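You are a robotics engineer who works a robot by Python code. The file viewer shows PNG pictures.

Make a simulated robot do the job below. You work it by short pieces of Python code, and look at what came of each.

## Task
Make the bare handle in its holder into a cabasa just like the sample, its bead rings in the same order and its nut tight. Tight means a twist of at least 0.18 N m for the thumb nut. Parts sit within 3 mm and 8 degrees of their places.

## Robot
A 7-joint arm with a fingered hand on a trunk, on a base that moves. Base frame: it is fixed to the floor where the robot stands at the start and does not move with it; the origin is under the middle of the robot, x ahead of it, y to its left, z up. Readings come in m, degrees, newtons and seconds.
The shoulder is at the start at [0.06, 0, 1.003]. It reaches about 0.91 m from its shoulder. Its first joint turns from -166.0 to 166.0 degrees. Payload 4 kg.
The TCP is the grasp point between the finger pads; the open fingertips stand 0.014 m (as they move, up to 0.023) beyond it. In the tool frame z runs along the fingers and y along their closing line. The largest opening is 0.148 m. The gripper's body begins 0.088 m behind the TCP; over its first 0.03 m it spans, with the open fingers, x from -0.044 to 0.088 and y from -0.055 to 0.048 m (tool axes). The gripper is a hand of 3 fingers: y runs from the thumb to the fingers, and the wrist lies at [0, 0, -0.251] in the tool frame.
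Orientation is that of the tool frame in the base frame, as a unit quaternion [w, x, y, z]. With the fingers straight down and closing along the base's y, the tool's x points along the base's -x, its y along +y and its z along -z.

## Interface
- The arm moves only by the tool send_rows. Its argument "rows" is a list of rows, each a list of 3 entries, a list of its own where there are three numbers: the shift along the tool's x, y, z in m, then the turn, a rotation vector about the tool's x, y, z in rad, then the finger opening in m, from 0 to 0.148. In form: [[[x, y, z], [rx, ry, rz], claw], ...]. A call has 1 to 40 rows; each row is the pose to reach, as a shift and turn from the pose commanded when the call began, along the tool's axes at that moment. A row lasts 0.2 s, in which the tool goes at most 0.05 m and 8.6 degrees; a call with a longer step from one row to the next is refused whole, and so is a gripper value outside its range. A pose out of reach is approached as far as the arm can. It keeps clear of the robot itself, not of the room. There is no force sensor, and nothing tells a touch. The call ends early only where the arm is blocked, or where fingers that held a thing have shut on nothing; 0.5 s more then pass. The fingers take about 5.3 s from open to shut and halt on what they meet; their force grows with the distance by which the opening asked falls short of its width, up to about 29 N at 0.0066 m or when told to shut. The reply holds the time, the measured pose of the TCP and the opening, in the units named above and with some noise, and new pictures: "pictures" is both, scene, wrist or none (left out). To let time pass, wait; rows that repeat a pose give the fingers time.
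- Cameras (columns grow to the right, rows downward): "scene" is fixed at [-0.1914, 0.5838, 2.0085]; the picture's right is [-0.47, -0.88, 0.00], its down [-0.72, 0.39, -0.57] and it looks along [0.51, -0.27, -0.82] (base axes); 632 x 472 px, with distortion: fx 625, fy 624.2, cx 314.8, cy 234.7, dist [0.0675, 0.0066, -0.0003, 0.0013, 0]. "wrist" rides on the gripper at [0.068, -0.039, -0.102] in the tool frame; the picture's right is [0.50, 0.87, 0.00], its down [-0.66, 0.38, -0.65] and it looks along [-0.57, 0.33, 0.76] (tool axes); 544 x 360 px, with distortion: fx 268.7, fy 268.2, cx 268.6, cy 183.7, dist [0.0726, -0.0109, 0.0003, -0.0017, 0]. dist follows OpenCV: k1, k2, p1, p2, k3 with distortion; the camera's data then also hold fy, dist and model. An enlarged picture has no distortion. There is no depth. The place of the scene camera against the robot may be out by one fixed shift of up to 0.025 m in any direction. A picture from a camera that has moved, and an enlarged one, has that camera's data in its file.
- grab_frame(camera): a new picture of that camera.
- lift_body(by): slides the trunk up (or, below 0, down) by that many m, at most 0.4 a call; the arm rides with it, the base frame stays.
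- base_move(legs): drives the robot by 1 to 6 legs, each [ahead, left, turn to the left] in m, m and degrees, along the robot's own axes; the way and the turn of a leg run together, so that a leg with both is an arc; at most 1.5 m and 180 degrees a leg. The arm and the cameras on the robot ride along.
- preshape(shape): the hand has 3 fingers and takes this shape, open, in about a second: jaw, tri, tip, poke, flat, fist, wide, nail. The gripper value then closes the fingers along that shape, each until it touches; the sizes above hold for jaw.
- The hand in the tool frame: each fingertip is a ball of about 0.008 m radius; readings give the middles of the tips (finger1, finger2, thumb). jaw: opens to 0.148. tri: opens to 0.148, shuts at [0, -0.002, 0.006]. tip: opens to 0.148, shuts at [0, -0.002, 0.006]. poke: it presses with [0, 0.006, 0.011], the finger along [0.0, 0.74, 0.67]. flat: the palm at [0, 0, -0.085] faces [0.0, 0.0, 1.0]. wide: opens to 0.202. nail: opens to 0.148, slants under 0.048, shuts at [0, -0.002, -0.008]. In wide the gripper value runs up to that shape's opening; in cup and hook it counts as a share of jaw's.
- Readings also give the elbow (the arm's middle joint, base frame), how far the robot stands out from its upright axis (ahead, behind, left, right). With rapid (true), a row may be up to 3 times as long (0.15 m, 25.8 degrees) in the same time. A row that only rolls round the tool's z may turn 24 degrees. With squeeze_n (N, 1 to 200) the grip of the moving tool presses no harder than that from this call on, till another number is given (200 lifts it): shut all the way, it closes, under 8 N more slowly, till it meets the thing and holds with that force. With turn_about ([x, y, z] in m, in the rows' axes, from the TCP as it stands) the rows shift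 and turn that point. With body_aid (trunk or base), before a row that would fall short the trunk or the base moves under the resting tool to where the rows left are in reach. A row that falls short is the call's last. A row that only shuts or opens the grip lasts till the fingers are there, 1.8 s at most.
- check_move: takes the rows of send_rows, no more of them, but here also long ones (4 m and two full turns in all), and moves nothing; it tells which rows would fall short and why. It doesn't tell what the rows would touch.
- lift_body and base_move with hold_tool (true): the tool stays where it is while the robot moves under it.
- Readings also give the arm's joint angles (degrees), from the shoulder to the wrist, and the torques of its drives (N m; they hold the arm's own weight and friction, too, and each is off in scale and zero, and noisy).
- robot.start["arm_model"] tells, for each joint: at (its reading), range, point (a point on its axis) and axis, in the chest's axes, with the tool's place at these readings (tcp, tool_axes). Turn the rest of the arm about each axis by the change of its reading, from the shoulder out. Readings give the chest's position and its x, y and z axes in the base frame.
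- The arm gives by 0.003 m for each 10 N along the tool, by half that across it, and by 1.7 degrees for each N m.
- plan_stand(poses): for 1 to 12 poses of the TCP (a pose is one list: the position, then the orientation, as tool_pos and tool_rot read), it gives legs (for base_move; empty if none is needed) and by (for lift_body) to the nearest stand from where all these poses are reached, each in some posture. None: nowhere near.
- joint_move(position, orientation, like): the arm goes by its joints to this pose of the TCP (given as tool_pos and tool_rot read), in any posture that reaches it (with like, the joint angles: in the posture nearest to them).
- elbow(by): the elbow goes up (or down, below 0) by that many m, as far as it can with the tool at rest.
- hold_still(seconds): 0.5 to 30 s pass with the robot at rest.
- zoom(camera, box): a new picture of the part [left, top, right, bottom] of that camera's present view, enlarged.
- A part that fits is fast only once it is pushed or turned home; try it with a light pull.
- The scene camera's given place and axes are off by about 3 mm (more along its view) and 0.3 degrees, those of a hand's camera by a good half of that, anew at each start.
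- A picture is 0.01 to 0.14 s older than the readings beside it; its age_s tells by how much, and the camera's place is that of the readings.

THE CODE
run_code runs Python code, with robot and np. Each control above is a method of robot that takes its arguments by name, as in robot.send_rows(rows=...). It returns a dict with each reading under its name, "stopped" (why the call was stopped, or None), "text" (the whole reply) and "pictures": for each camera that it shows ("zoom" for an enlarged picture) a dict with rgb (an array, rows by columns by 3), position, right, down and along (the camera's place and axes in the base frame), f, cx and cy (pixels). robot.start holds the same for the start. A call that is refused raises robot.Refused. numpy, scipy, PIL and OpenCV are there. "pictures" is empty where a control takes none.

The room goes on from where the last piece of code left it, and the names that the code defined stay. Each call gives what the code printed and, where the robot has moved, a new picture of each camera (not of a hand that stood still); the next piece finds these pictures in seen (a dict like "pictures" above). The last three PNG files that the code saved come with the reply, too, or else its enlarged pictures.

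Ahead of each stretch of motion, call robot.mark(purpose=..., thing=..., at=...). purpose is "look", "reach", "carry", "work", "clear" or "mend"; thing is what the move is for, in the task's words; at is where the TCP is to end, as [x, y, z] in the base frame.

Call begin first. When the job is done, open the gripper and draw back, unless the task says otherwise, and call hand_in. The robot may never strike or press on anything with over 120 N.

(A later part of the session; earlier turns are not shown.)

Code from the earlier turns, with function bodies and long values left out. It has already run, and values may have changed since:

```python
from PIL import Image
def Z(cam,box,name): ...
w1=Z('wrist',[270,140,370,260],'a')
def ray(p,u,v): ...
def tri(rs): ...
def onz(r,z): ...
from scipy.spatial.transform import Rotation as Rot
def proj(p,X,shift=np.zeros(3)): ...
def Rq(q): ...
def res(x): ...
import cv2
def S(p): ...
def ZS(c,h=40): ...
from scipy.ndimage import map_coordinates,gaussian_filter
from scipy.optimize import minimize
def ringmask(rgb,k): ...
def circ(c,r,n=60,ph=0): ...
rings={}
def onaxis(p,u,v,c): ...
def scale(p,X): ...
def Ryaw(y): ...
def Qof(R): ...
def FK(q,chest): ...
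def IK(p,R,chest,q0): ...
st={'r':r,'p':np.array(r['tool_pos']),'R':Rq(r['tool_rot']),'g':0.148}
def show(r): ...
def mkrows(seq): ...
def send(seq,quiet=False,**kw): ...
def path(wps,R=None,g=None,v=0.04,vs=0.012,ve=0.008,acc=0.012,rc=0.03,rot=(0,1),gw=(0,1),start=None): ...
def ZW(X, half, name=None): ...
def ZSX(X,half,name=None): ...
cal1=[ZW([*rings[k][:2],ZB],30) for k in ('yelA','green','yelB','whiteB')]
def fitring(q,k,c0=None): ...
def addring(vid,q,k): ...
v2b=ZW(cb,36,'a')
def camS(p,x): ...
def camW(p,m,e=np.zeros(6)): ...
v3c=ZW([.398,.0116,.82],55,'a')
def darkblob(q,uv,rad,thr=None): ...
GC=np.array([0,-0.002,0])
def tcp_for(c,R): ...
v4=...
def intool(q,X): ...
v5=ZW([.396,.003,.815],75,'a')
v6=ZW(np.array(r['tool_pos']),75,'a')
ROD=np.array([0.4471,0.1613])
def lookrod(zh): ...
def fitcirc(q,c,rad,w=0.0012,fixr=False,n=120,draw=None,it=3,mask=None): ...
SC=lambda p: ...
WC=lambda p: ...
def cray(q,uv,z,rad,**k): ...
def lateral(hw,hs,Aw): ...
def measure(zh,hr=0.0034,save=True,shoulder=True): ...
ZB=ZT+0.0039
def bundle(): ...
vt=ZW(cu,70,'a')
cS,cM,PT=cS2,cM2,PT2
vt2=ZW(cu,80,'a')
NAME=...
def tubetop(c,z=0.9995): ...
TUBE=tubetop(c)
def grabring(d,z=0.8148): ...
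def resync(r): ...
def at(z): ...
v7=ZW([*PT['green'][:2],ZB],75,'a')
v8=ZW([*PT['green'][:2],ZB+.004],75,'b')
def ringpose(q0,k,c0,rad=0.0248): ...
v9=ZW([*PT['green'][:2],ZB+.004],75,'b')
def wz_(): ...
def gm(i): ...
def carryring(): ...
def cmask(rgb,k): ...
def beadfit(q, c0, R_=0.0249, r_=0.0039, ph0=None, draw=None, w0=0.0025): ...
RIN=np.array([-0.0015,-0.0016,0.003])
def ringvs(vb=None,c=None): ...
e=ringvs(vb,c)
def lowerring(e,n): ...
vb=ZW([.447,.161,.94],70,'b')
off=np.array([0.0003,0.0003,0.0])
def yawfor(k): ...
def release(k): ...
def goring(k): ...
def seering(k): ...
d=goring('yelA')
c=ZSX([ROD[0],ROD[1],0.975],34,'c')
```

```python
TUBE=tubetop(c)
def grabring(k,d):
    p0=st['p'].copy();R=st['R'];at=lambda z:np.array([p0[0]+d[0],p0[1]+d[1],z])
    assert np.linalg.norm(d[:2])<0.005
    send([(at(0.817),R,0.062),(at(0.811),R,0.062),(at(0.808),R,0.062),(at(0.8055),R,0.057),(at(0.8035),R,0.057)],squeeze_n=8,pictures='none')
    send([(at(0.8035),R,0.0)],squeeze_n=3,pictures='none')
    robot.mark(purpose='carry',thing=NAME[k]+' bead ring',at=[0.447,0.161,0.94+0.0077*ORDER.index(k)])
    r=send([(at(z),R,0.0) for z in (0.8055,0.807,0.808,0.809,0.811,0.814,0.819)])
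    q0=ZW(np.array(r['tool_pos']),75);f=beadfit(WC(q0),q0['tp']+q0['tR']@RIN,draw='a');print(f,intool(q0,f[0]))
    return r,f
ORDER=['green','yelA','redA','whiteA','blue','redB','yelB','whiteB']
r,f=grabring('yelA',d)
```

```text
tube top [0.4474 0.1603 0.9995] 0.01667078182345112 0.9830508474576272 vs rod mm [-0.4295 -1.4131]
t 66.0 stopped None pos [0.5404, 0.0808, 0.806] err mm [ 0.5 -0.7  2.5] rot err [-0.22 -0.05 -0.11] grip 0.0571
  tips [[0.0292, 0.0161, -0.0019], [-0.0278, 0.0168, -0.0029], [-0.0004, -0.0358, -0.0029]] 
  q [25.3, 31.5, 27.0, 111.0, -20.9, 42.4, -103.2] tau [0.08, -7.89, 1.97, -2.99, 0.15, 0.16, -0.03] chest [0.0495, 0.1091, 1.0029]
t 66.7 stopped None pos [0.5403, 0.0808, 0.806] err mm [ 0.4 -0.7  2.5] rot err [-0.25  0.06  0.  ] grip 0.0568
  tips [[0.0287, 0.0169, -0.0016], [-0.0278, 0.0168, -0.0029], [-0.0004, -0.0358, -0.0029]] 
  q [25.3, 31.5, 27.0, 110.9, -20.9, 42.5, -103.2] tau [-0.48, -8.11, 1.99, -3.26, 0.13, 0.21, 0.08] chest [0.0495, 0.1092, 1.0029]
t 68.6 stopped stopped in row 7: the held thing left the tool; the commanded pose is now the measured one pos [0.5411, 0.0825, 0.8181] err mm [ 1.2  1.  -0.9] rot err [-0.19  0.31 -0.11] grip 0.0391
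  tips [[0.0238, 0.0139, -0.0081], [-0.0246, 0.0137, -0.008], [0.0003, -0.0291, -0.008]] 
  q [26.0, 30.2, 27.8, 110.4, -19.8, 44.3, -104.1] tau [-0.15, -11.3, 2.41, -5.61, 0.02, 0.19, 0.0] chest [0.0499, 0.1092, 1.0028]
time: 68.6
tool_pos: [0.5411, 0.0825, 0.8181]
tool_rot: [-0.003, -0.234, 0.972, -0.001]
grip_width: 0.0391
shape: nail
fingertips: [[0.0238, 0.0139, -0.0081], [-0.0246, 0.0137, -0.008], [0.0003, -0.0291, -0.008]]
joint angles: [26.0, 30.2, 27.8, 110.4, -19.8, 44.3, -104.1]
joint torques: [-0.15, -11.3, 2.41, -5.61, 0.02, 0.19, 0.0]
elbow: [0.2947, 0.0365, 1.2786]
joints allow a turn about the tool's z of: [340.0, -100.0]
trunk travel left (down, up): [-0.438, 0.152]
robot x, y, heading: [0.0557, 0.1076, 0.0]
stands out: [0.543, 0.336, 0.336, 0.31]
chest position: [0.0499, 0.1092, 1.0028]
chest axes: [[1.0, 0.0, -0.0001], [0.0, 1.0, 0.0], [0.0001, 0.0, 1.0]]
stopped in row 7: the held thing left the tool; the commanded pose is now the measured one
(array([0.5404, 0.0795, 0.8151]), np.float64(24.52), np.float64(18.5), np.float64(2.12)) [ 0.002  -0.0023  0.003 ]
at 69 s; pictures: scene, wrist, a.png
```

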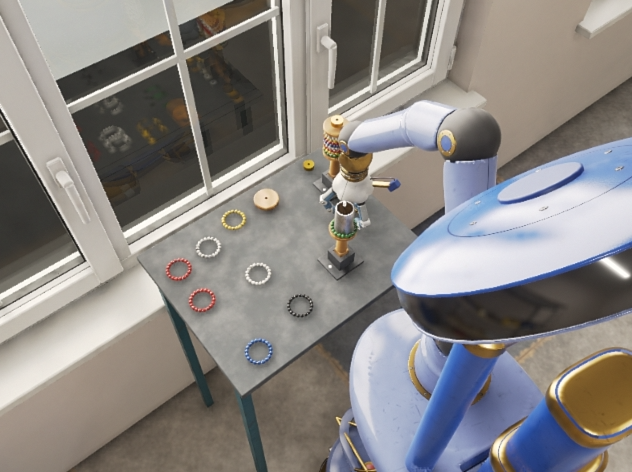

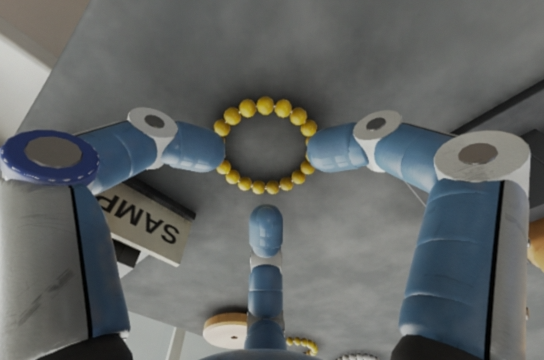

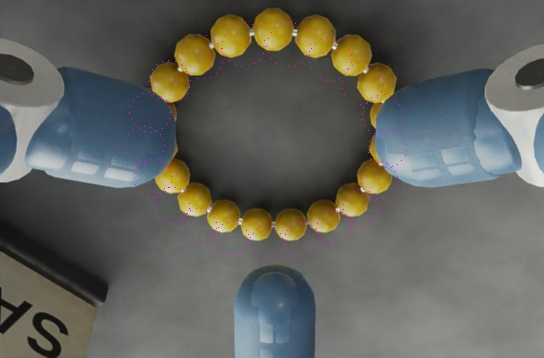

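```python
resync(r);R=Ryaw(26.5)
q0=ZW([*PT['yelA'][:2],ZB],75);f=beadfit(WC(q0),np.array([*PT['yelA'][:2],ZB]),w0=.003);print(f,q0['tR']@(intool(q0,f[0])-GC),FK(r['joint angles'],np.array([.0499,.1092,1.0028]))[0])
d=q0['tR']@(intool(q0,f[0])-GC);t=st['p']+d*0.8;R=Ryaw(30+((f[2]+360/19-60)%(360/19)-180/19))
robot.mark(purpose='mend',thing='yellow bead ring',at=[0.541,0.081,0.804])
r=send([(at(0.820),R,0.048),(at(0.820),R,0.062),(at(0.813),R,0.062),(at(0.809),R,0.062)],squeeze_n=8)
ims=[wz_()]
r=send([(at(0.8085),R,0.058),(at(0.8065),R,0.058)],squeeze_n=3);ims.append(wz_())
r=send([(at(0.8055),R,0.0),(at(0.8045),R,0.0)],squeeze_n=3);ims.append(wz_())
Image.fromarray(np.vstack(ims)).save('a.png')
```

```text
(array([0.5406, 0.0828, 0.8047]), np.float64(25.28), np.float64(9.8), np.float64(3.17)) [-0.0014  0.0021 -0.0134] [0.5398 0.0814 0.8187]
t 72.0 stopped None pos [0.5384, 0.0827, 0.8092] err mm [-1.6 -1.4  0.2] rot err [-0.19  0.31 -0.1 ] grip 0.0617
  tips [[0.0338, 0.0196, -0.0001], [-0.0338, 0.0199, -0.0003], [0.0005, -0.0393, -0.0002]] 
  q [25.5, 31.0, 27.3, 111.1, -20.4, 43.0, -103.4] tau [-0.06, -11.36, 2.06, -4.59, -0.02, 0.13, 0.06] chest [0.0499, 0.1092, 1.0029]
t 72.9 stopped None pos [0.5388, 0.0811, 0.8076] err mm [-1.2 -3.   1.1] rot err [ 0.17 -0.2  -0.23] grip 0.0586
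  tips [[0.0301, 0.0173, -0.002], [-0.0296, 0.0174, -0.0022], [-0.0006, -0.035, -0.0009]] 
  q [25.7, 31.1, 27.3, 111.3, -20.6, 42.2, -103.4] tau [-1.16, -9.8, 2.52, -3.45, 0.19, 0.09, 0.01] chest [0.0496, 0.109, 1.0029]
t 74.1 stopped None pos [0.5389, 0.0829, 0.8056] err mm [-1.1 -1.2  1.1] rot err [ 0.17 -0.2  -0.1 ] grip 0.0483
  tips [[0.028, 0.0158, -0.0079], [-0.0273, 0.0157, -0.0078], [0.0004, -0.0328, -0.0052]] 
  q [25.6, 31.3, 27.3, 111.4, -20.6, 42.0, -103.3] tau [-0.87, -10.52, 1.89, -4.04, -0.04, -0.02, 0.09] chest [0.0497, 0.1092, 1.0029]
at 74 s; pictures: scene, wrist, a.png
```

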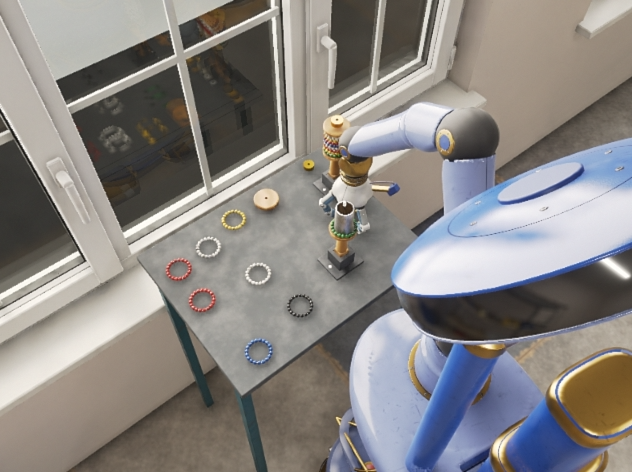

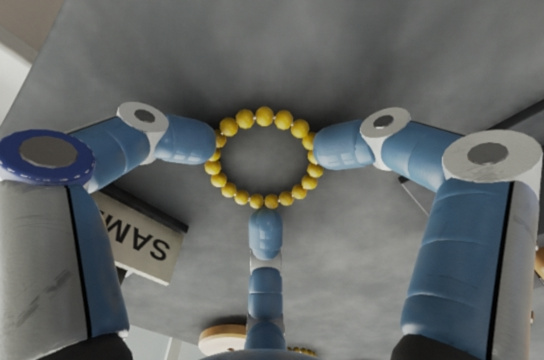

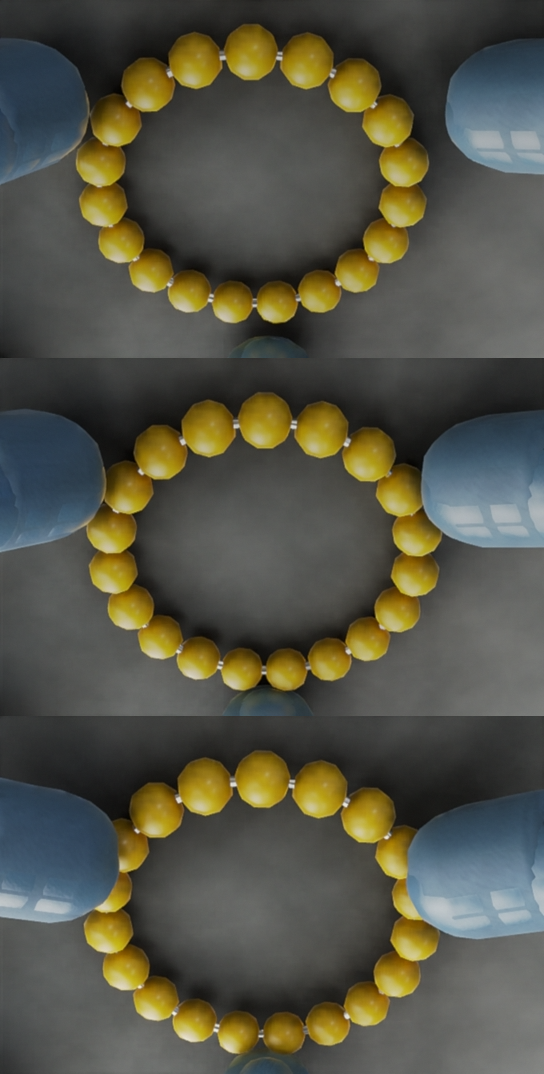

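```python
robot.mark(purpose='carry',thing='yellow bead ring',at=[0.447,0.161,0.948])
r=send([(at(0.806),R,0.0),(at(0.8075),R,0.0)]);ims=[ims[-1],wz_()]
if not r['stopped'] and r['grip_width']>0.045:
    r=send([(at(0.810),R,0.0),(at(0.814),R,0.0)]);ims.append(wz_())
Image.fromarray(np.vstack(ims)).save('a.png')
```

```text
t 74.9 stopped None pos [0.5383, 0.0819, 0.8075] err mm [-1.7 -2.2  0. ] rot err [ 0.25 -0.06 -0.1 ] grip 0.0483
  tips [[0.028, 0.0158, -0.0079], [-0.0273, 0.0157, -0.0078], [0.0004, -0.0328, -0.0052]] 
  q [25.8, 31.1, 27.4, 111.4, -20.4, 42.2, -103.6] tau [-0.12, -10.53, 2.22, -5.27, -0.03, 0.14, 0.01] chest [0.0498, 0.1092, 1.0028]
t 75.7 stopped None pos [0.5385, 0.0833, 0.8143] err mm [-1.5 -0.8  0.3] rot err [ 0.25 -0.06 -0.1 ] grip 0.0484
  tips [[0.0276, 0.015, -0.0072], [-0.0264, 0.0153, -0.0066], [0.0, -0.0338, -0.004]] 
  q [26.2, 30.4, 27.9, 111.2, -19.8, 43.1, -104.0] tau [-0.13, -11.08, 2.34, -5.85, 0.03, 0.15, -0.01] chest [0.0498, 0.1092, 1.0028]
at 76 s; pictures: scene, wrist, a.png
```

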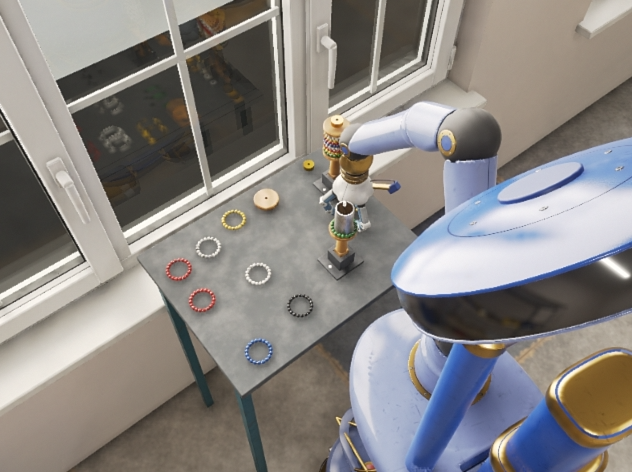

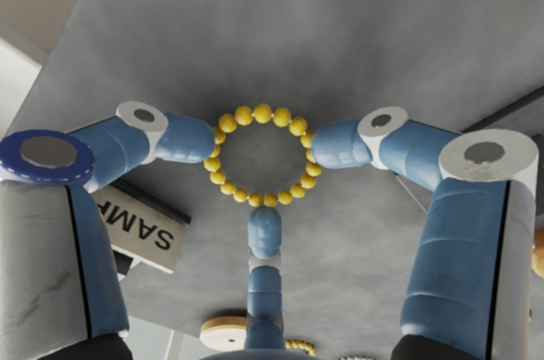

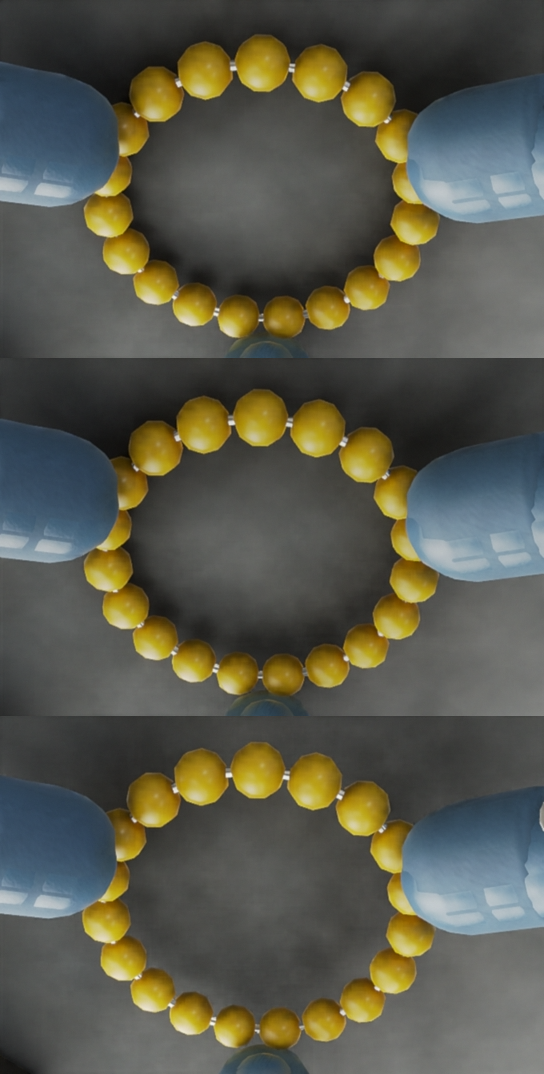

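```python
def inhand(draw='a'):
    q0=ZW(np.array(st['r']['tool_pos']),75);f=beadfit(WC(q0),q0['tp']+q0['tR']@RIN,draw=draw);e=intool(q0,f[0]);print('  in hand',e*1e3,f[1:]);return e,f
def held(r):return (not r['stopped']) and r['grip_width']>0.045
e0,f0=inhand()
r=send(path([at(0.845)],v=0.008,vs=0.004,ve=0.005,acc=0.002))
e1,f1=inhand()
def carryring(e1,o):
    R=Ryaw(30);H=np.array([*TUBE[:2],1.0125])-R@np.array([e1[0],e1[1],0])+o
    p0=st['p'].copy();u=(p0-H)[:2];L=np.linalg.norm(u);u/=L
    if L>0.2:w=[[p0[0],p0[1],0.91],[*(H[:2]+u*0.12),1.058],[*H[:2],1.058],H];rc=[0.05,0.05,0.022]
    else:w=[[p0[0],p0[1],1.058],[*H[:2],1.058],H];rc=[0.035,0.022]
    return send(path(w,R=R,rot=(0.1,0.8),v=0.028,vs=0.006,ve=0.004,acc=0.004,rc=rc))
if held(r) and np.linalg.norm(e1-e0)<0.0005:
    r=carryring(e1,np.array([0.0008,0.001,0]))
    if held(r):e=ringvs()
```

```text
in hand [-0.9404 -2.224   2.9963] (np.float64(25.25), np.float64(7.7), np.float64(3.64))
t 77.2 stopped None pos [0.5372, 0.0838, 0.846] err mm [-2.8 -0.3  1. ] rot err [ 0.25 -0.06 -0.1 ] grip 0.0484
  tips [[0.0276, 0.015, -0.0072], [-0.0264, 0.0153, -0.0066], [0.0, -0.0338, -0.004]] 
  q [27.7, 26.9, 29.7, 110.1, -17.3, 47.5, -105.9] tau [0.19, -10.68, 2.37, -5.58, 0.06, 0.15, 0.0] chest [0.0499, 0.1092, 1.0028]
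  in hand [-1.6252 -2.6841  2.9967] (np.float64(25.32), np.float64(8.1), np.float64(3.56))
at 77 s; pictures: scene, wrist, a.png
```

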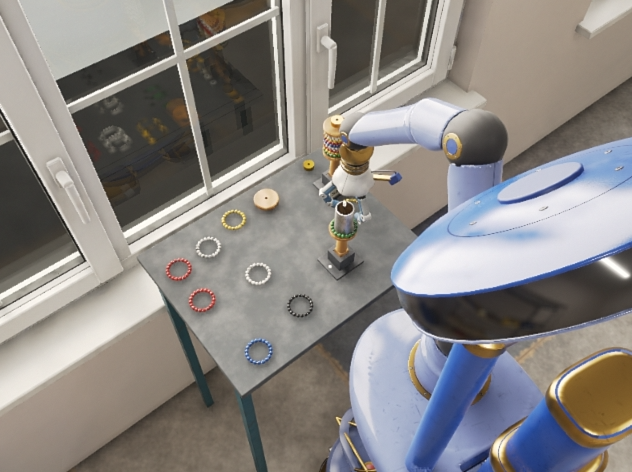

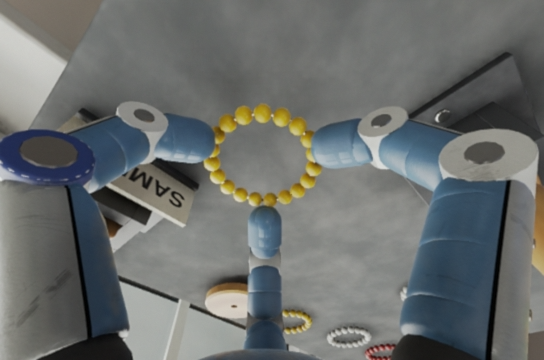

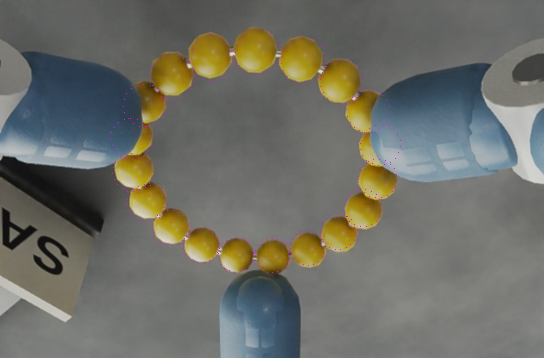

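```python
i2=wz_();Image.fromarray(np.vstack([ims[-1],i2])).save('a.png')
def cm(i,k):
    y,x=np.nonzero(cmask(i,k));return np.round([x.mean(),y.mean(),len(x)],1)
print(cm(ims[-1],'yelA'),cm(i2,'yelA'))
L=np.array([q['tR'].T@(q['position']-q['tp']) for q in (w1,cal1[0],v2b,v3c,v4,v5,v6,vt,vt2,v7,v8,v9,vb)]);print(L*1e3,L.mean(0))
AX=np.array([[q['tR'].T@q[k] for k in('right','down','along')] for q in (w1,cal1[0],v2b,v3c,v4,v5,v6,vt,vt2,v7,v8,v9,vb)]);print(AX.mean(0),AX.std(0))
```

```text
[  259.2   167.9 24593. ] [  259.3   169.3 23322. ]
[[  67.3     -39.5    -103.2   ]
 [  68.      -40.     -100.8   ]
 [  68.2657  -38.5169 -101.5674]
 [  67.4814  -38.222  -101.9291]
 [  67.8097  -39.1893 -101.5333]
 [  69.3881  -37.9253 -102.6338]
 [  67.9511  -37.1398 -101.3193]
 [  66.4112  -37.9744 -102.5163]
 [  66.7979  -38.4435 -102.6185]
 [  65.6653  -39.0861 -102.614 ]
 [  67.3402  -39.576  -101.5332]
 [  66.4405  -39.1212 -101.6317]
 [  66.7612  -38.6994 -103.3739]] [ 0.0674 -0.0387 -0.1021]
[[ 0.4996  0.8663 -0.0001]
 [-0.6555  0.3779 -0.6539]
 [-0.5664  0.3267  0.7566]] [[0.0008 0.0005 0.0019]
 [0.0009 0.0014 0.0006]
 [0.0008 0.0012 0.0005]]
at 77 s; pictures: a.png
```

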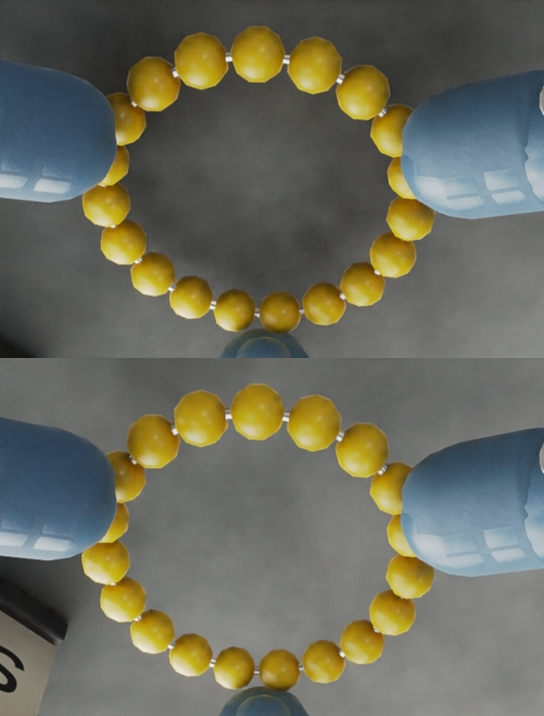

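```python
LC=np.array([0.0676,-0.0388,-0.1021]);u_,s_,v_=np.linalg.svd(AX.mean(0));AXm=u_@v_
_ZW=ZW
def ZW(X,half,name=None):
    q=_ZW(X,half,name);M=np.array([q['right'],q['down'],q['along']]).T@AXm;u_,s_,v_=np.linalg.svd(M)
    q['tR']=u_@v_;q['tp']=q['position']-q['tR']@LC;return q
RIN=np.array([-0.0005,-0.002,0.0015])
e1,f1=inhand()
r=carryring(e1,np.array([0.0008,0.001,0]))
if held(r):e=ringvs()
```

```text
in hand [-0.2787 -2.6063  1.4973] (np.float64(25.05), np.float64(8.1), np.float64(3.65))
t 81.0 stopped None pos [0.4456, 0.1628, 1.0127] err mm [-1.  -0.6  0.2] rot err [ 0.25 -0.05  0.13] grip 0.0484
  tips [[0.0276, 0.015, -0.0072], [-0.0264, 0.0153, -0.0066], [0.0, -0.0338, -0.004]] 
  q [29.0, -2.8, 36.5, 112.4, 2.1, 69.9, -113.3] tau [-0.33, -5.17, -0.18, -7.32, 0.02, 0.01, 0.0] chest [0.0499, 0.1092, 1.0028]
(array([0.4471, 0.1601, 1.0111]), np.float64(24.78), np.float64(10.2), np.float64(3.56)) (array([0.4489, 0.16  , 1.0111]), np.float64(23.81), np.float64(11.0), np.float64(4.26))
tube in wrist [0.4467 0.1592 0.9995] 0.01649917522189328 0.9223300970873787
ring - tube mm [0.1675 0.5322] z 1.0131372847679
at 81 s; pictures: scene, wrist, a.png, b.png, c.png
```

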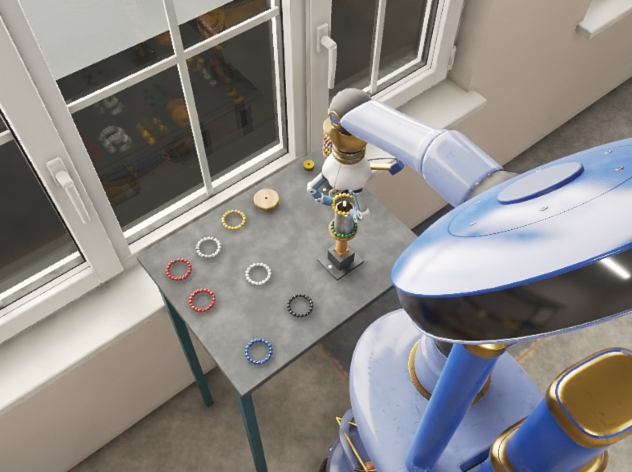

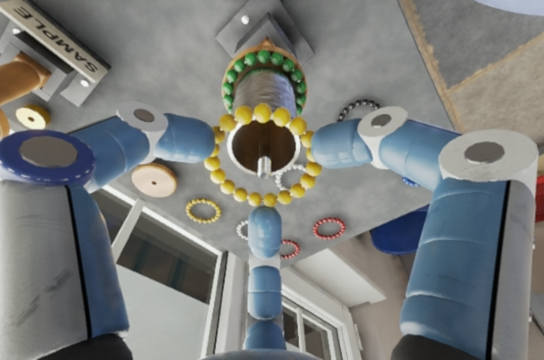

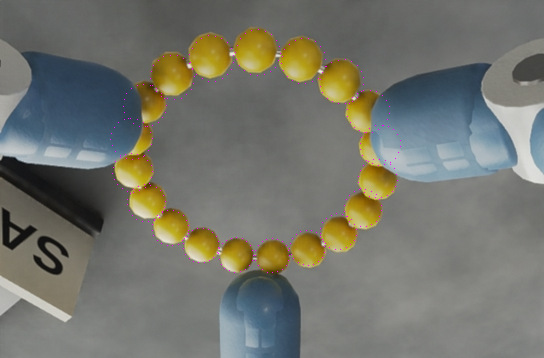

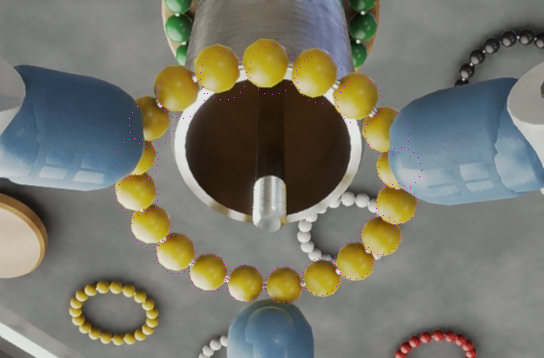

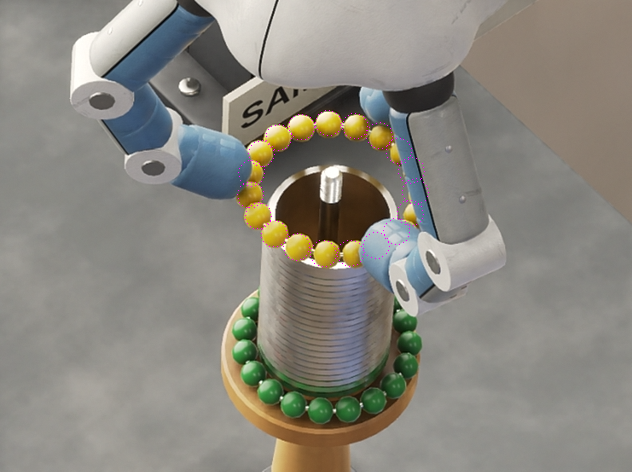

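```python
def beadfit2(q,f,draw=None,R_=0.0249,r_=0.0039):
    c0=f[0];img=gaussian_filter(q['rgb'].astype(float),(1.3,1.3,0));gy,gx=np.gradient(img,axis=(0,1));a=np.arange(20)*2*np.pi/20
    def outline(x):
        C=circ([0,0,0],x[3]/1e3,19,x[2]/25)@Rot.from_rotvec([x[4]/25,x[5]/25,0]).as_matrix().T+[x[0]/1e3,x[1]/1e3,c0[2]]
        d=C-q['position'];d/=np.linalg.norm(d,axis=1)[:,None];e1=np.cross(d,[0,0,1.]);e1/=np.linalg.norm(e1,axis=1)[:,None];e2=np.cross(d,e1)
        P=C[:,None]+r_*x[3]/1e3/R_*(e1[:,None]*np.cos(a)[None,:,None]+e2[:,None]*np.sin(a)[None,:,None])
        uv=proj(q,P);n=uv-proj(q,C)[:,None];n/=np.linalg.norm(n,axis=2)[...,None];return uv.reshape(-1,2),n.reshape(-1,2)
    def cost(x):
        uv,n=outline(x);g=np.stack([map_coordinates(gx[...,j],[uv[:,1],uv[:,0]],order=1)*n[:,0]+map_coordinates(gy[...,j],[uv[:,1],uv[:,0]],order=1)*n[:,1] for j in range(3)],1)
        return -np.sqrt(np.linalg.norm(g,axis=1)).mean()
    rng=np.random.default_rng(0);fs=[]
    for i in range(6):
        x=np.array([c0[0]*1e3,c0[1]*1e3,np.radians(f[2])*25,24.9,0,0])+(i>0)*rng.normal(0,1,6)*[.5,.5,.2,.1,1,1]
        fs.append(minimize(cost,x,method='Nelder-Mead',options=dict(initial_simplex=np.vstack([x,x+0.5*np.eye(6)]),xatol=.02,fatol=1e-3)))
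    b=min(fs,key=lambda f:f.fun);x=b.x
    if draw:
        im=q['rgb'].copy()
        for u in outline(x)[0]:
            if 0<=u[0]<im.shape[1]-1 and 0<=u[1]<im.shape[0]-1:im[int(round(u[1])),int(round(u[0]))]=(255,0,255)
        Image.fromarray(im).save(draw+'.png')
    return np.array([x[0]/1e3,x[1]/1e3,c0[2]]),float(round(x[3],2)),float(round(np.degrees(x[2]/25)%(360/19),1)),float(round(-b.fun,2)),np.round(np.degrees(x[4:]/25),1)
def ringvs():
    vb=ZW([.447,.161,1.005],70);c=ZSX([ROD[0],ROD[1],0.99],34)
    g=vb['tp']+vb['tR']@RIN;qw=WC(vb);qs=SC(c)
    fw=beadfit2(qw,beadfit(qw,g),draw='b');fs=beadfit2(qs,beadfit(qs,g,ph0=fw[2],w0=0.003),draw='c');print(fw,fs)
    tw,rr,ok=fitcirc(qw,TUBE,.0167,w=.0012);print('tube in wrist',tw,rr,ok)
    hw=ray(qw,*proj(qw,fw[0]));hs=ray(qs,*proj(qs,fs[0]))
    ns=np.array([-hs[1][1],hs[1][0]]);ns/=np.linalg.norm(ns);nw=np.array([-hw[1][1],hw[1][0]]);nw/=np.linalg.norm(nw)
    d=np.linalg.solve(np.array([ns,nw]),[ns@(hs[0]-TUBE)[:2],nw@(hw[0]-tw)[:2]]);X=TUBE[:2]+d
    t=(X-hs[0][:2])@hs[1][:2]/(hs[1][:2]@hs[1][:2]);z=hs[0][2]+t*hs[1][2]
    print('ring - tube mm',d*1e3,'z',z);return np.array([d[0],d[1],z])
e=ringvs()
if np.linalg.norm(e[:2])<0.002:
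    r=lowerring(e,1);c=ZSX([ROD[0],ROD[1],0.96],34,'a')
```

```text
(array([0.4473, 0.1592, 1.0111]), 24.78, 11.8, 4.5, array([4. , 2.1])) (array([0.4483, 0.1596, 1.0111]), 24.81, 12.0, 4.5, array([3.6, 2. ]))
tube in wrist [0.4467 0.1592 0.9995] 0.01649986672757371 0.9313725490196079
ring - tube mm [ 0.3121 -0.3184] z 1.0119887082219268
t 83.3 stopped None pos [0.4447, 0.1626, 0.9468] err mm [-1.7 -1.   0.7] rot err [ 0.25 -0.05  0.13] grip 0.0481
  tips [[0.0276, 0.015, -0.0072], [-0.0264, 0.0153, -0.0066], [-0.0002, -0.0343, -0.0052]] 
  q [27.3, 2.0, 36.9, 120.7, -1.2, 57.7, -109.9] tau [0.09, -5.11, 0.26, -5.64, 0.08, -0.15, -0.03] chest [0.0496, 0.1092, 1.0029]
at 83 s; pictures: scene, wrist, b.png, c.png, a.png
```

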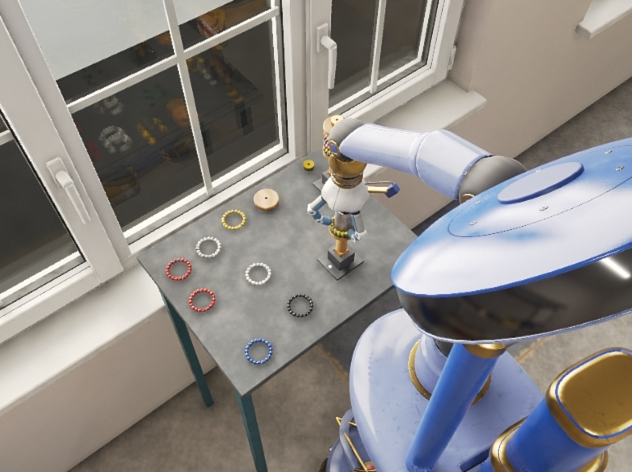

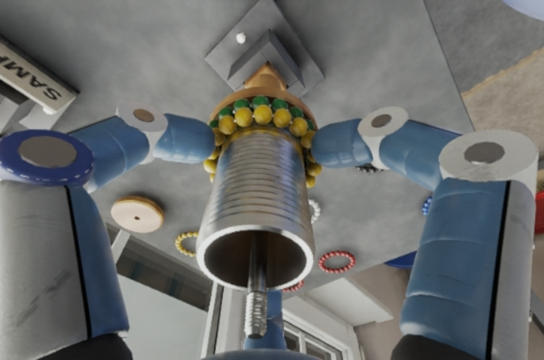

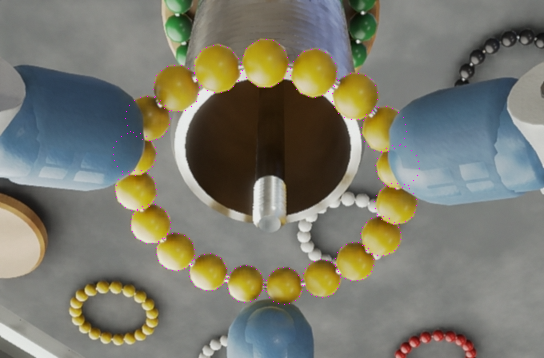

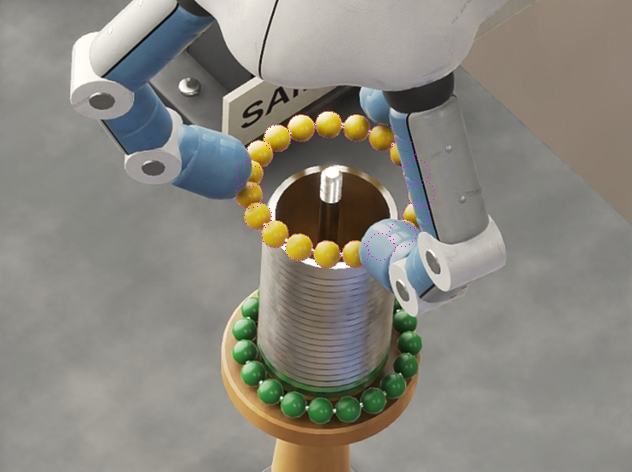

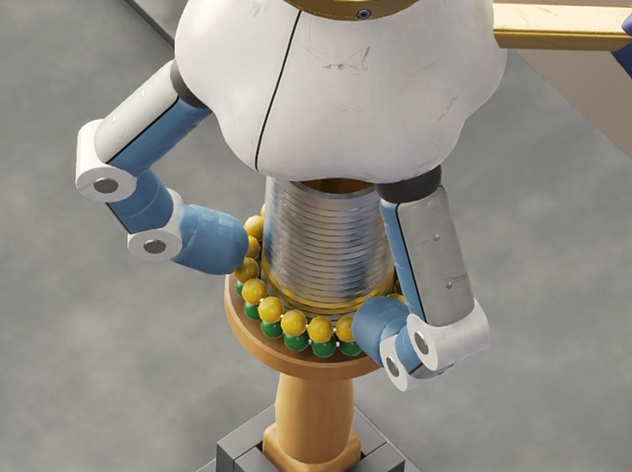

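```python
def release(k):
    robot.mark(purpose='clear',thing=NAME[k]+' bead ring',at=[0.447,0.161,1.05])
    return send([(st['p'],st['R'],0.062)],quiet=True,pictures='none')
off=np.array([0.0012,0.0016,0])
release('yelA');d=goring('redA');print(st['r']['elbow'])
c=ZSX([ROD[0],ROD[1],0.975],30,'c');TUBE=tubetop(c)
```

```text
t 88.4 stopped None pos [0.4995, 0.4811, 0.8267] err mm [-1.2  0.4  0.7] rot err [ 0.08  0.14 -0.08] grip 0.0621
  tips [[0.0338, 0.0187, -0.001], [-0.0344, 0.02, 0.0004], [0.0003, -0.0382, 0.0001]] 
  q [-19.0, 47.7, 39.2, 83.1, -32.3, 60.6, -58.1] tau [0.16, -14.55, 4.55, -5.48, -0.02, -0.05, 0.11] chest [0.0499, 0.1093, 1.0032]
redA seen [0.4996 0.4765 0.8047] vs map [-1.  -0.9  0.3] rad 24.97 phase 15.7 15.8 score 4.24 to go [-0.0007 -0.002  -0.022 ]
[0.3594, 0.219, 1.207]
tube top [0.4478 0.1599 0.9995] 0.017387234115153874 0.6428571428571429 vs rod mm [ 0.0253 -1.8251]
at 88 s; pictures: scene, wrist, a.png, c.png
```

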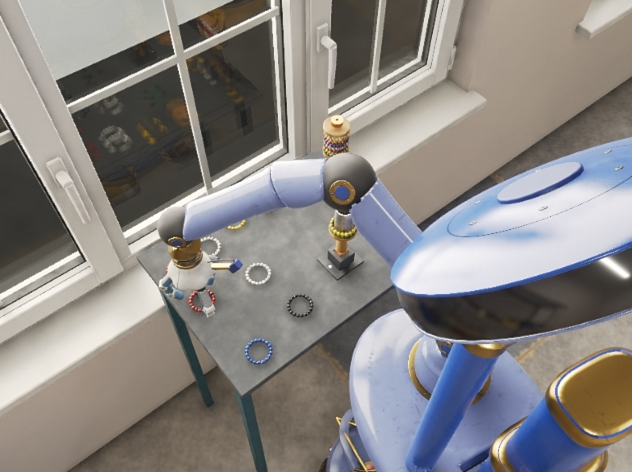

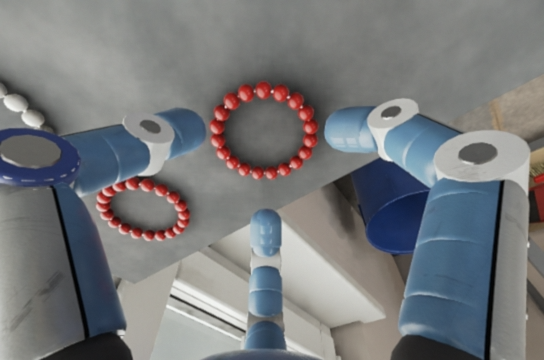

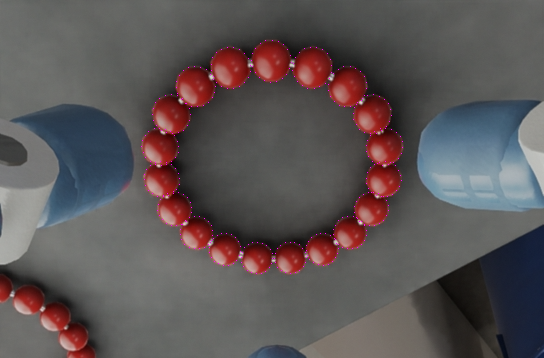

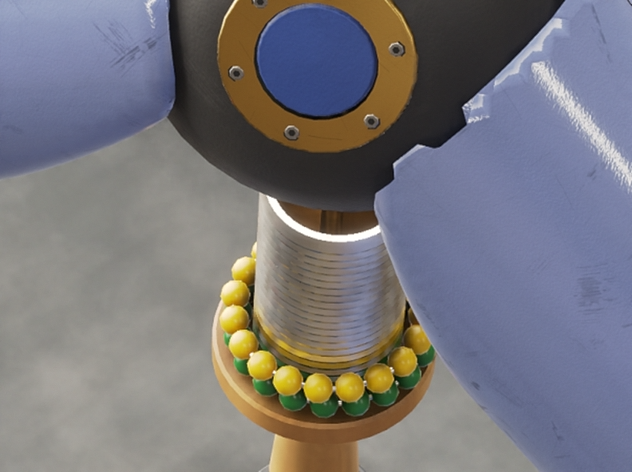

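```python
TUBE=np.array([0.4474,0.1603,0.9995])
def grabring(k,d,dz=0.0):
    p0=st['p'].copy();R=st['R'];at=lambda z:np.array([p0[0]+d[0],p0[1]+d[1],z+dz])
    assert np.linalg.norm(d[:2])<0.005
    send([(at(0.818),R,0.062),(at(0.812),R,0.062),(at(0.8085),R,0.058),(at(0.8065),R,0.058)],squeeze_n=3,pictures='none')
    r=send([(at(0.8055),R,0.0),(at(0.8045),R,0.0)],pictures='none');ims=[wz_()]
    if not 0.045<r['grip_width']<0.054:
        Image.fromarray(ims[0]).save('a.png');return False
    robot.mark(purpose='carry',thing=NAME[k]+' bead ring',at=[0.447,0.161,0.939+0.008*ORDER.index(k)])
    r=send([(at(z),R,0.0) for z in (0.8055,0.8065,0.8075,0.809,0.811,0.814,0.819)]);ims.append(wz_())
    Image.fromarray(np.hstack(ims)).save('a.png')
    return held(r)
ok=grabring('redA',d*0.85);print(ok)
def inhand(draw='b'):
    q0=ZW(np.array(st['r']['tool_pos']),75);q=WC(q0);f=beadfit2(q,beadfit(q,q0['tp']+q0['tR']@RIN),draw=draw);e=intool(q0,f[0]);print('  in hand',e*1e3,f[1:]);return e,f
if ok:e1,f1=inhand()
```

```text
t 89.8 stopped None pos [0.4977, 0.4796, 0.8075] err mm [-2.4  0.6  1. ] rot err [ 0.    0.   -0.08] grip 0.0576
  tips [[0.0313, 0.0178, -0.0027], [-0.0318, 0.0189, -0.0019], [0.0003, -0.0371, -0.0022]] 
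  q [-19.4, 49.1, 38.2, 84.3, -33.3, 58.2, -57.4] tau [0.35, -13.82, 4.21, -5.11, -0.01, -0.03, 0.0] chest [0.0499, 0.1093, 1.0031]
t 91.3 stopped None pos [0.4994, 0.478, 0.8077] err mm [-0.7 -1.   3.2] rot err [ 0.11  0.03 -0.08] grip 0.044
  tips [[0.0226, 0.0125, -0.01], [-0.022, 0.0136, -0.0103], [-0.0006, -0.0315, -0.0071]] 
  q [-19.3, 49.2, 38.2, 84.3, -33.3, 58.0, -57.5] tau [-0.21, -13.5, 4.42, -4.99, 0.01, -0.06, 0.01] chest [0.0498, 0.1092, 1.0032]
False
at 91 s; pictures: scene, wrist, a.png
```

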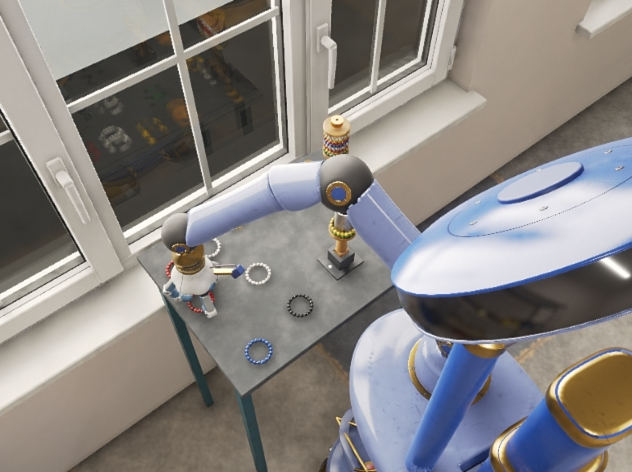

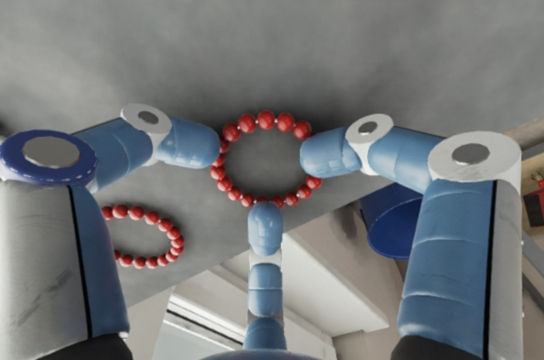

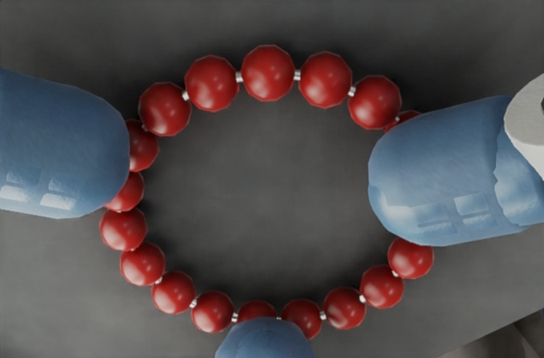

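```python
def gap(im):
    hsv=cv2.cvtColor(im,cv2.COLOR_RGB2HSV).astype(int);m=((hsv[...,0]>95)&(hsv[...,0]<112)&(hsv[...,1]>55)&(hsv[...,1]<150)).astype(np.uint8)
    m=cv2.morphologyEx(m,cv2.MORPH_CLOSE,np.ones((5,5),np.uint8));m=cv2.morphologyEx(m,cv2.MORPH_OPEN,cv2.getStructuringElement(cv2.MORPH_ELLIPSE,(25,25)))[:270]
    x=np.nonzero(m.any(0))[0];return int(x[x<265].max()),int(x[x>265].min())
robot.mark(purpose='mend',thing='red bead ring',at=[0.499,0.479,0.804])
R=st['R'];t=st['p']+[0,0,0]
r=send([(at(0.809),R,0.050),(at(0.810),R,0.061),(at(0.810),R,0.061)],squeeze_n=3)
d=seering('redA')
t=st['p']+d*0.7
r=send([(at(0.807),R,0.057),(at(0.8045),R,0.057),(at(0.803),R,0.0),(at(0.803),R,0.0)]);im=wz_();print(gap(im));Image.fromarray(im).save('b.png')
```

```text
t 92.7 stopped None pos [0.4993, 0.4787, 0.8102] err mm [-0.8 -0.3  0.2] rot err [ 0.11  0.03 -0.08] grip 0.0614
  tips [[0.0339, 0.0193, -0.0007], [-0.0342, 0.0196, 0.0007], [0.0, -0.0385, -0.0013]] 
  q [-19.2, 48.8, 38.4, 84.2, -33.0, 58.5, -57.6] tau [-0.2, -14.3, 4.53, -5.54, 0.0, 0.01, 0.03] chest [0.0499, 0.1093, 1.0032]
redA seen [0.4981 0.4816 0.8047] vs map [-2.5  4.1  0.3] rad 24.94 phase 17.6 15.8 score 4.16 to go [-0.0018  0.0028 -0.0051]
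t 94.0 stopped None pos [0.4982, 0.4808, 0.8068] err mm [-0.6 -0.2  3.8] rot err [ 0.11  0.03 -0.22] grip 0.0566
  tips [[0.0295, 0.0157, -0.0037], [-0.03, 0.0166, -0.0027], [-0.0001, -0.035, -0.0035]] 
  q [-19.6, 49.3, 38.0, 84.1, -33.3, 58.1, -57.3] tau [0.04, -11.76, 3.89, -4.16, 0.06, -0.26, -0.02] chest [0.0496, 0.1091, 1.0031]
(108, 417)
at 94 s; pictures: scene, wrist, a.png, b.png
```

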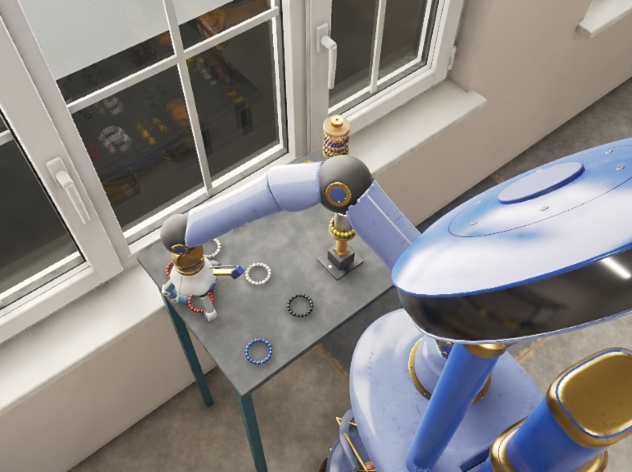

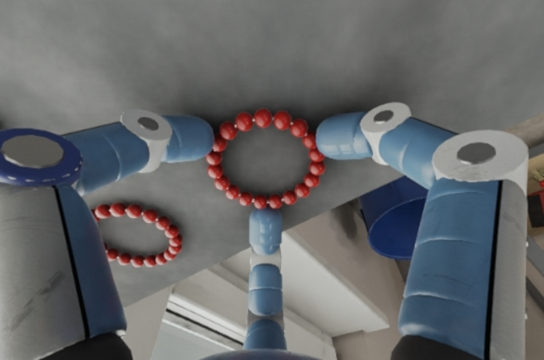

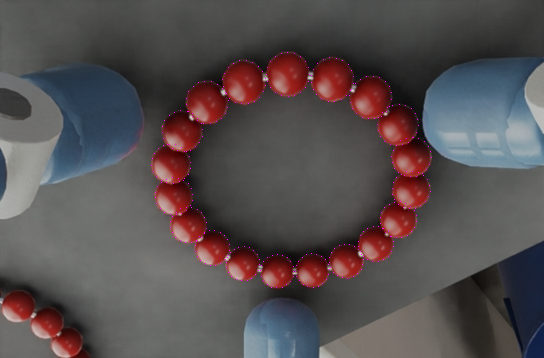

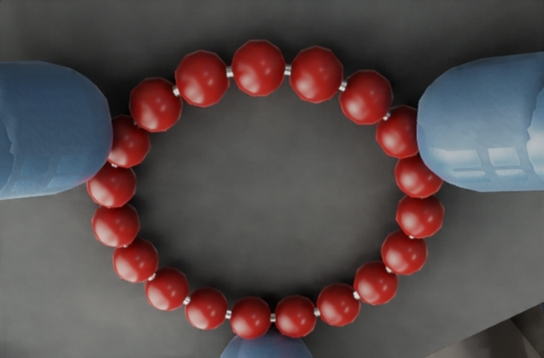

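```python
r=send([(at(0.803),R,0.0),(at(0.803),R,0.0)],squeeze_n=5);im=wz_();print(gap(im));Image.fromarray(im).save('b.png')
def height():
    q0=ZW(np.array(st['r']['tool_pos']),75);q=WC(q0);g=q0['tp']+q0['tR']@np.array([-.0005,-.002,0]);g[2]=ZB
    f=beadfit2(q,beadfit(q,g));X=q['position']+(f[0]-q['position'])*24.9/f[1];e=intool(q0,X);print('  ring in tool mm',np.round(e*1e3,1),f[1:]);return e
height();
```

```text
t 94.5 stopped None pos [0.4985, 0.4786, 0.806] err mm [-0.3 -2.4  3. ] rot err [ 0.11  0.03 -0.22] grip 0.0553
  tips [[0.0292, 0.016, -0.0042], [-0.0294, 0.0165, -0.0042], [-0.0004, -0.034, -0.0042]] 
  q [-19.6, 49.3, 38.0, 84.1, -33.4, 57.9, -57.3] tau [-0.87, -12.89, 4.03, -4.51, 0.11, -0.24, 0.08] chest [0.0498, 0.1092, 1.0031]
(110, 415)
  ring in tool mm [-0.6 -0.9 -0.3] (25.13, 17.9, 3.73, array([0.1, 0.2]))
at 95 s; pictures: scene, wrist, b.png
```

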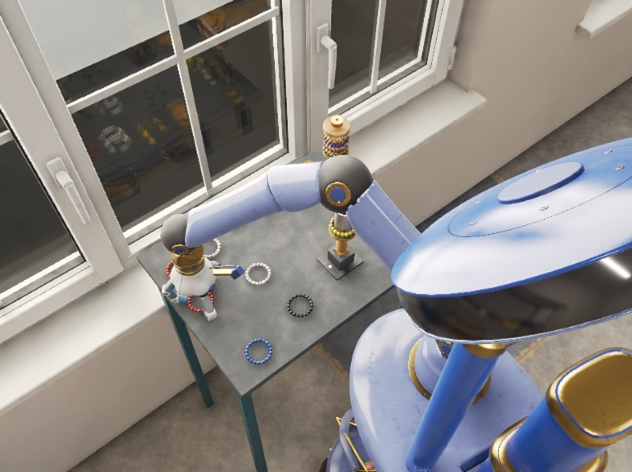

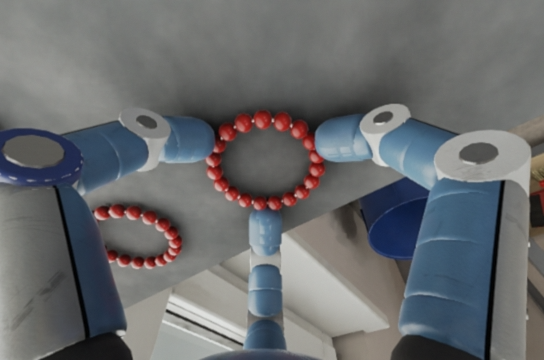

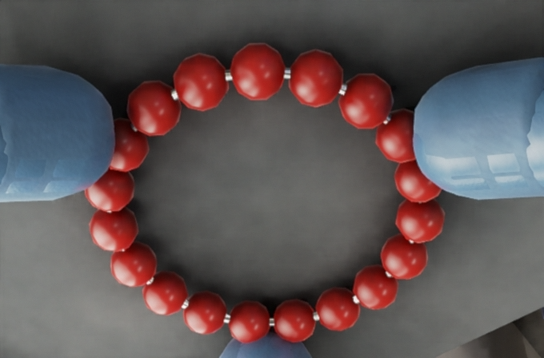

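```python
robot.mark(purpose='carry',thing='red bead ring',at=[0.447,0.161,0.955])
ims=[]
for z in (0.8042,0.8052,0.8062):
    r=send([(at(z-0.0005),R,0.0),(at(z),R,0.0)],squeeze_n=3,pictures='none');im=wz_();ims.append(im);print(gap(im));height()
Image.fromarray(np.vstack(ims)).save('b.png')
```

```text
t 95.4 stopped None pos [0.4988, 0.4801, 0.804] err mm [-0.  -0.9 -0.2] rot err [ 0.14 -0.08 -0.22] grip 0.0544
  tips [[0.0296, 0.0165, -0.0044], [-0.0288, 0.0172, -0.0039], [-0.0004, -0.034, -0.0042]] 
  q [-19.7, 49.3, 38.0, 84.2, -33.3, 58.0, -57.2] tau [-0.5, -13.2, 4.37, -5.15, 0.11, 0.08, 0.02] chest [0.0498, 0.1092, 1.0032]
(110, 416)
  ring in tool mm [-0.5 -0.8 -0.4] (25.11, 18.2, 3.72, array([-0.1,  0.1]))
t 96.1 stopped None pos [0.4967, 0.4813, 0.8053] err mm [-2.1  0.3  0.1] rot err [ 0.14 -0.08 -0.22] grip 0.0545
  tips [[0.0296, 0.0165, -0.0044], [-0.0288, 0.0172, -0.0039], [-0.0004, -0.034, -0.0042]] 
  q [-19.5, 49.2, 38.1, 84.4, -33.2, 57.8, -57.2] tau [-0.33, -14.01, 4.37, -6.01, -0.04, 0.15, 0.02] chest [0.0498, 0.1093, 1.0032]
(109, 416)
  ring in tool mm [-0.6 -0.8 -0.3] (25.33, 18.3, 4.05, array([-0.9,  0.1]))
t 96.6 stopped None pos [0.4986, 0.4804, 0.8073] err mm [-0.2 -0.6  1.1] rot err [ 0.11  0.03 -0.22] grip 0.0546
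  tips [[0.0301, 0.0177, -0.0041], [-0.0288, 0.0172, -0.0039], [-0.0004, -0.034, -0.0042]] 
  q [-19.7, 49.3, 38.1, 84.1, -33.2, 58.1, -57.3] tau [-0.53, -13.8, 4.49, -5.82, -0.01, 0.11, 0.04] chest [0.0499, 0.1094, 1.0032]
(109, 417)
  ring in tool mm [-0.6 -0.8 -0.4] (25.54, 18.1, 3.94, array([-0.3, -0.5]))
at 97 s; pictures: scene, wrist, b.png
```

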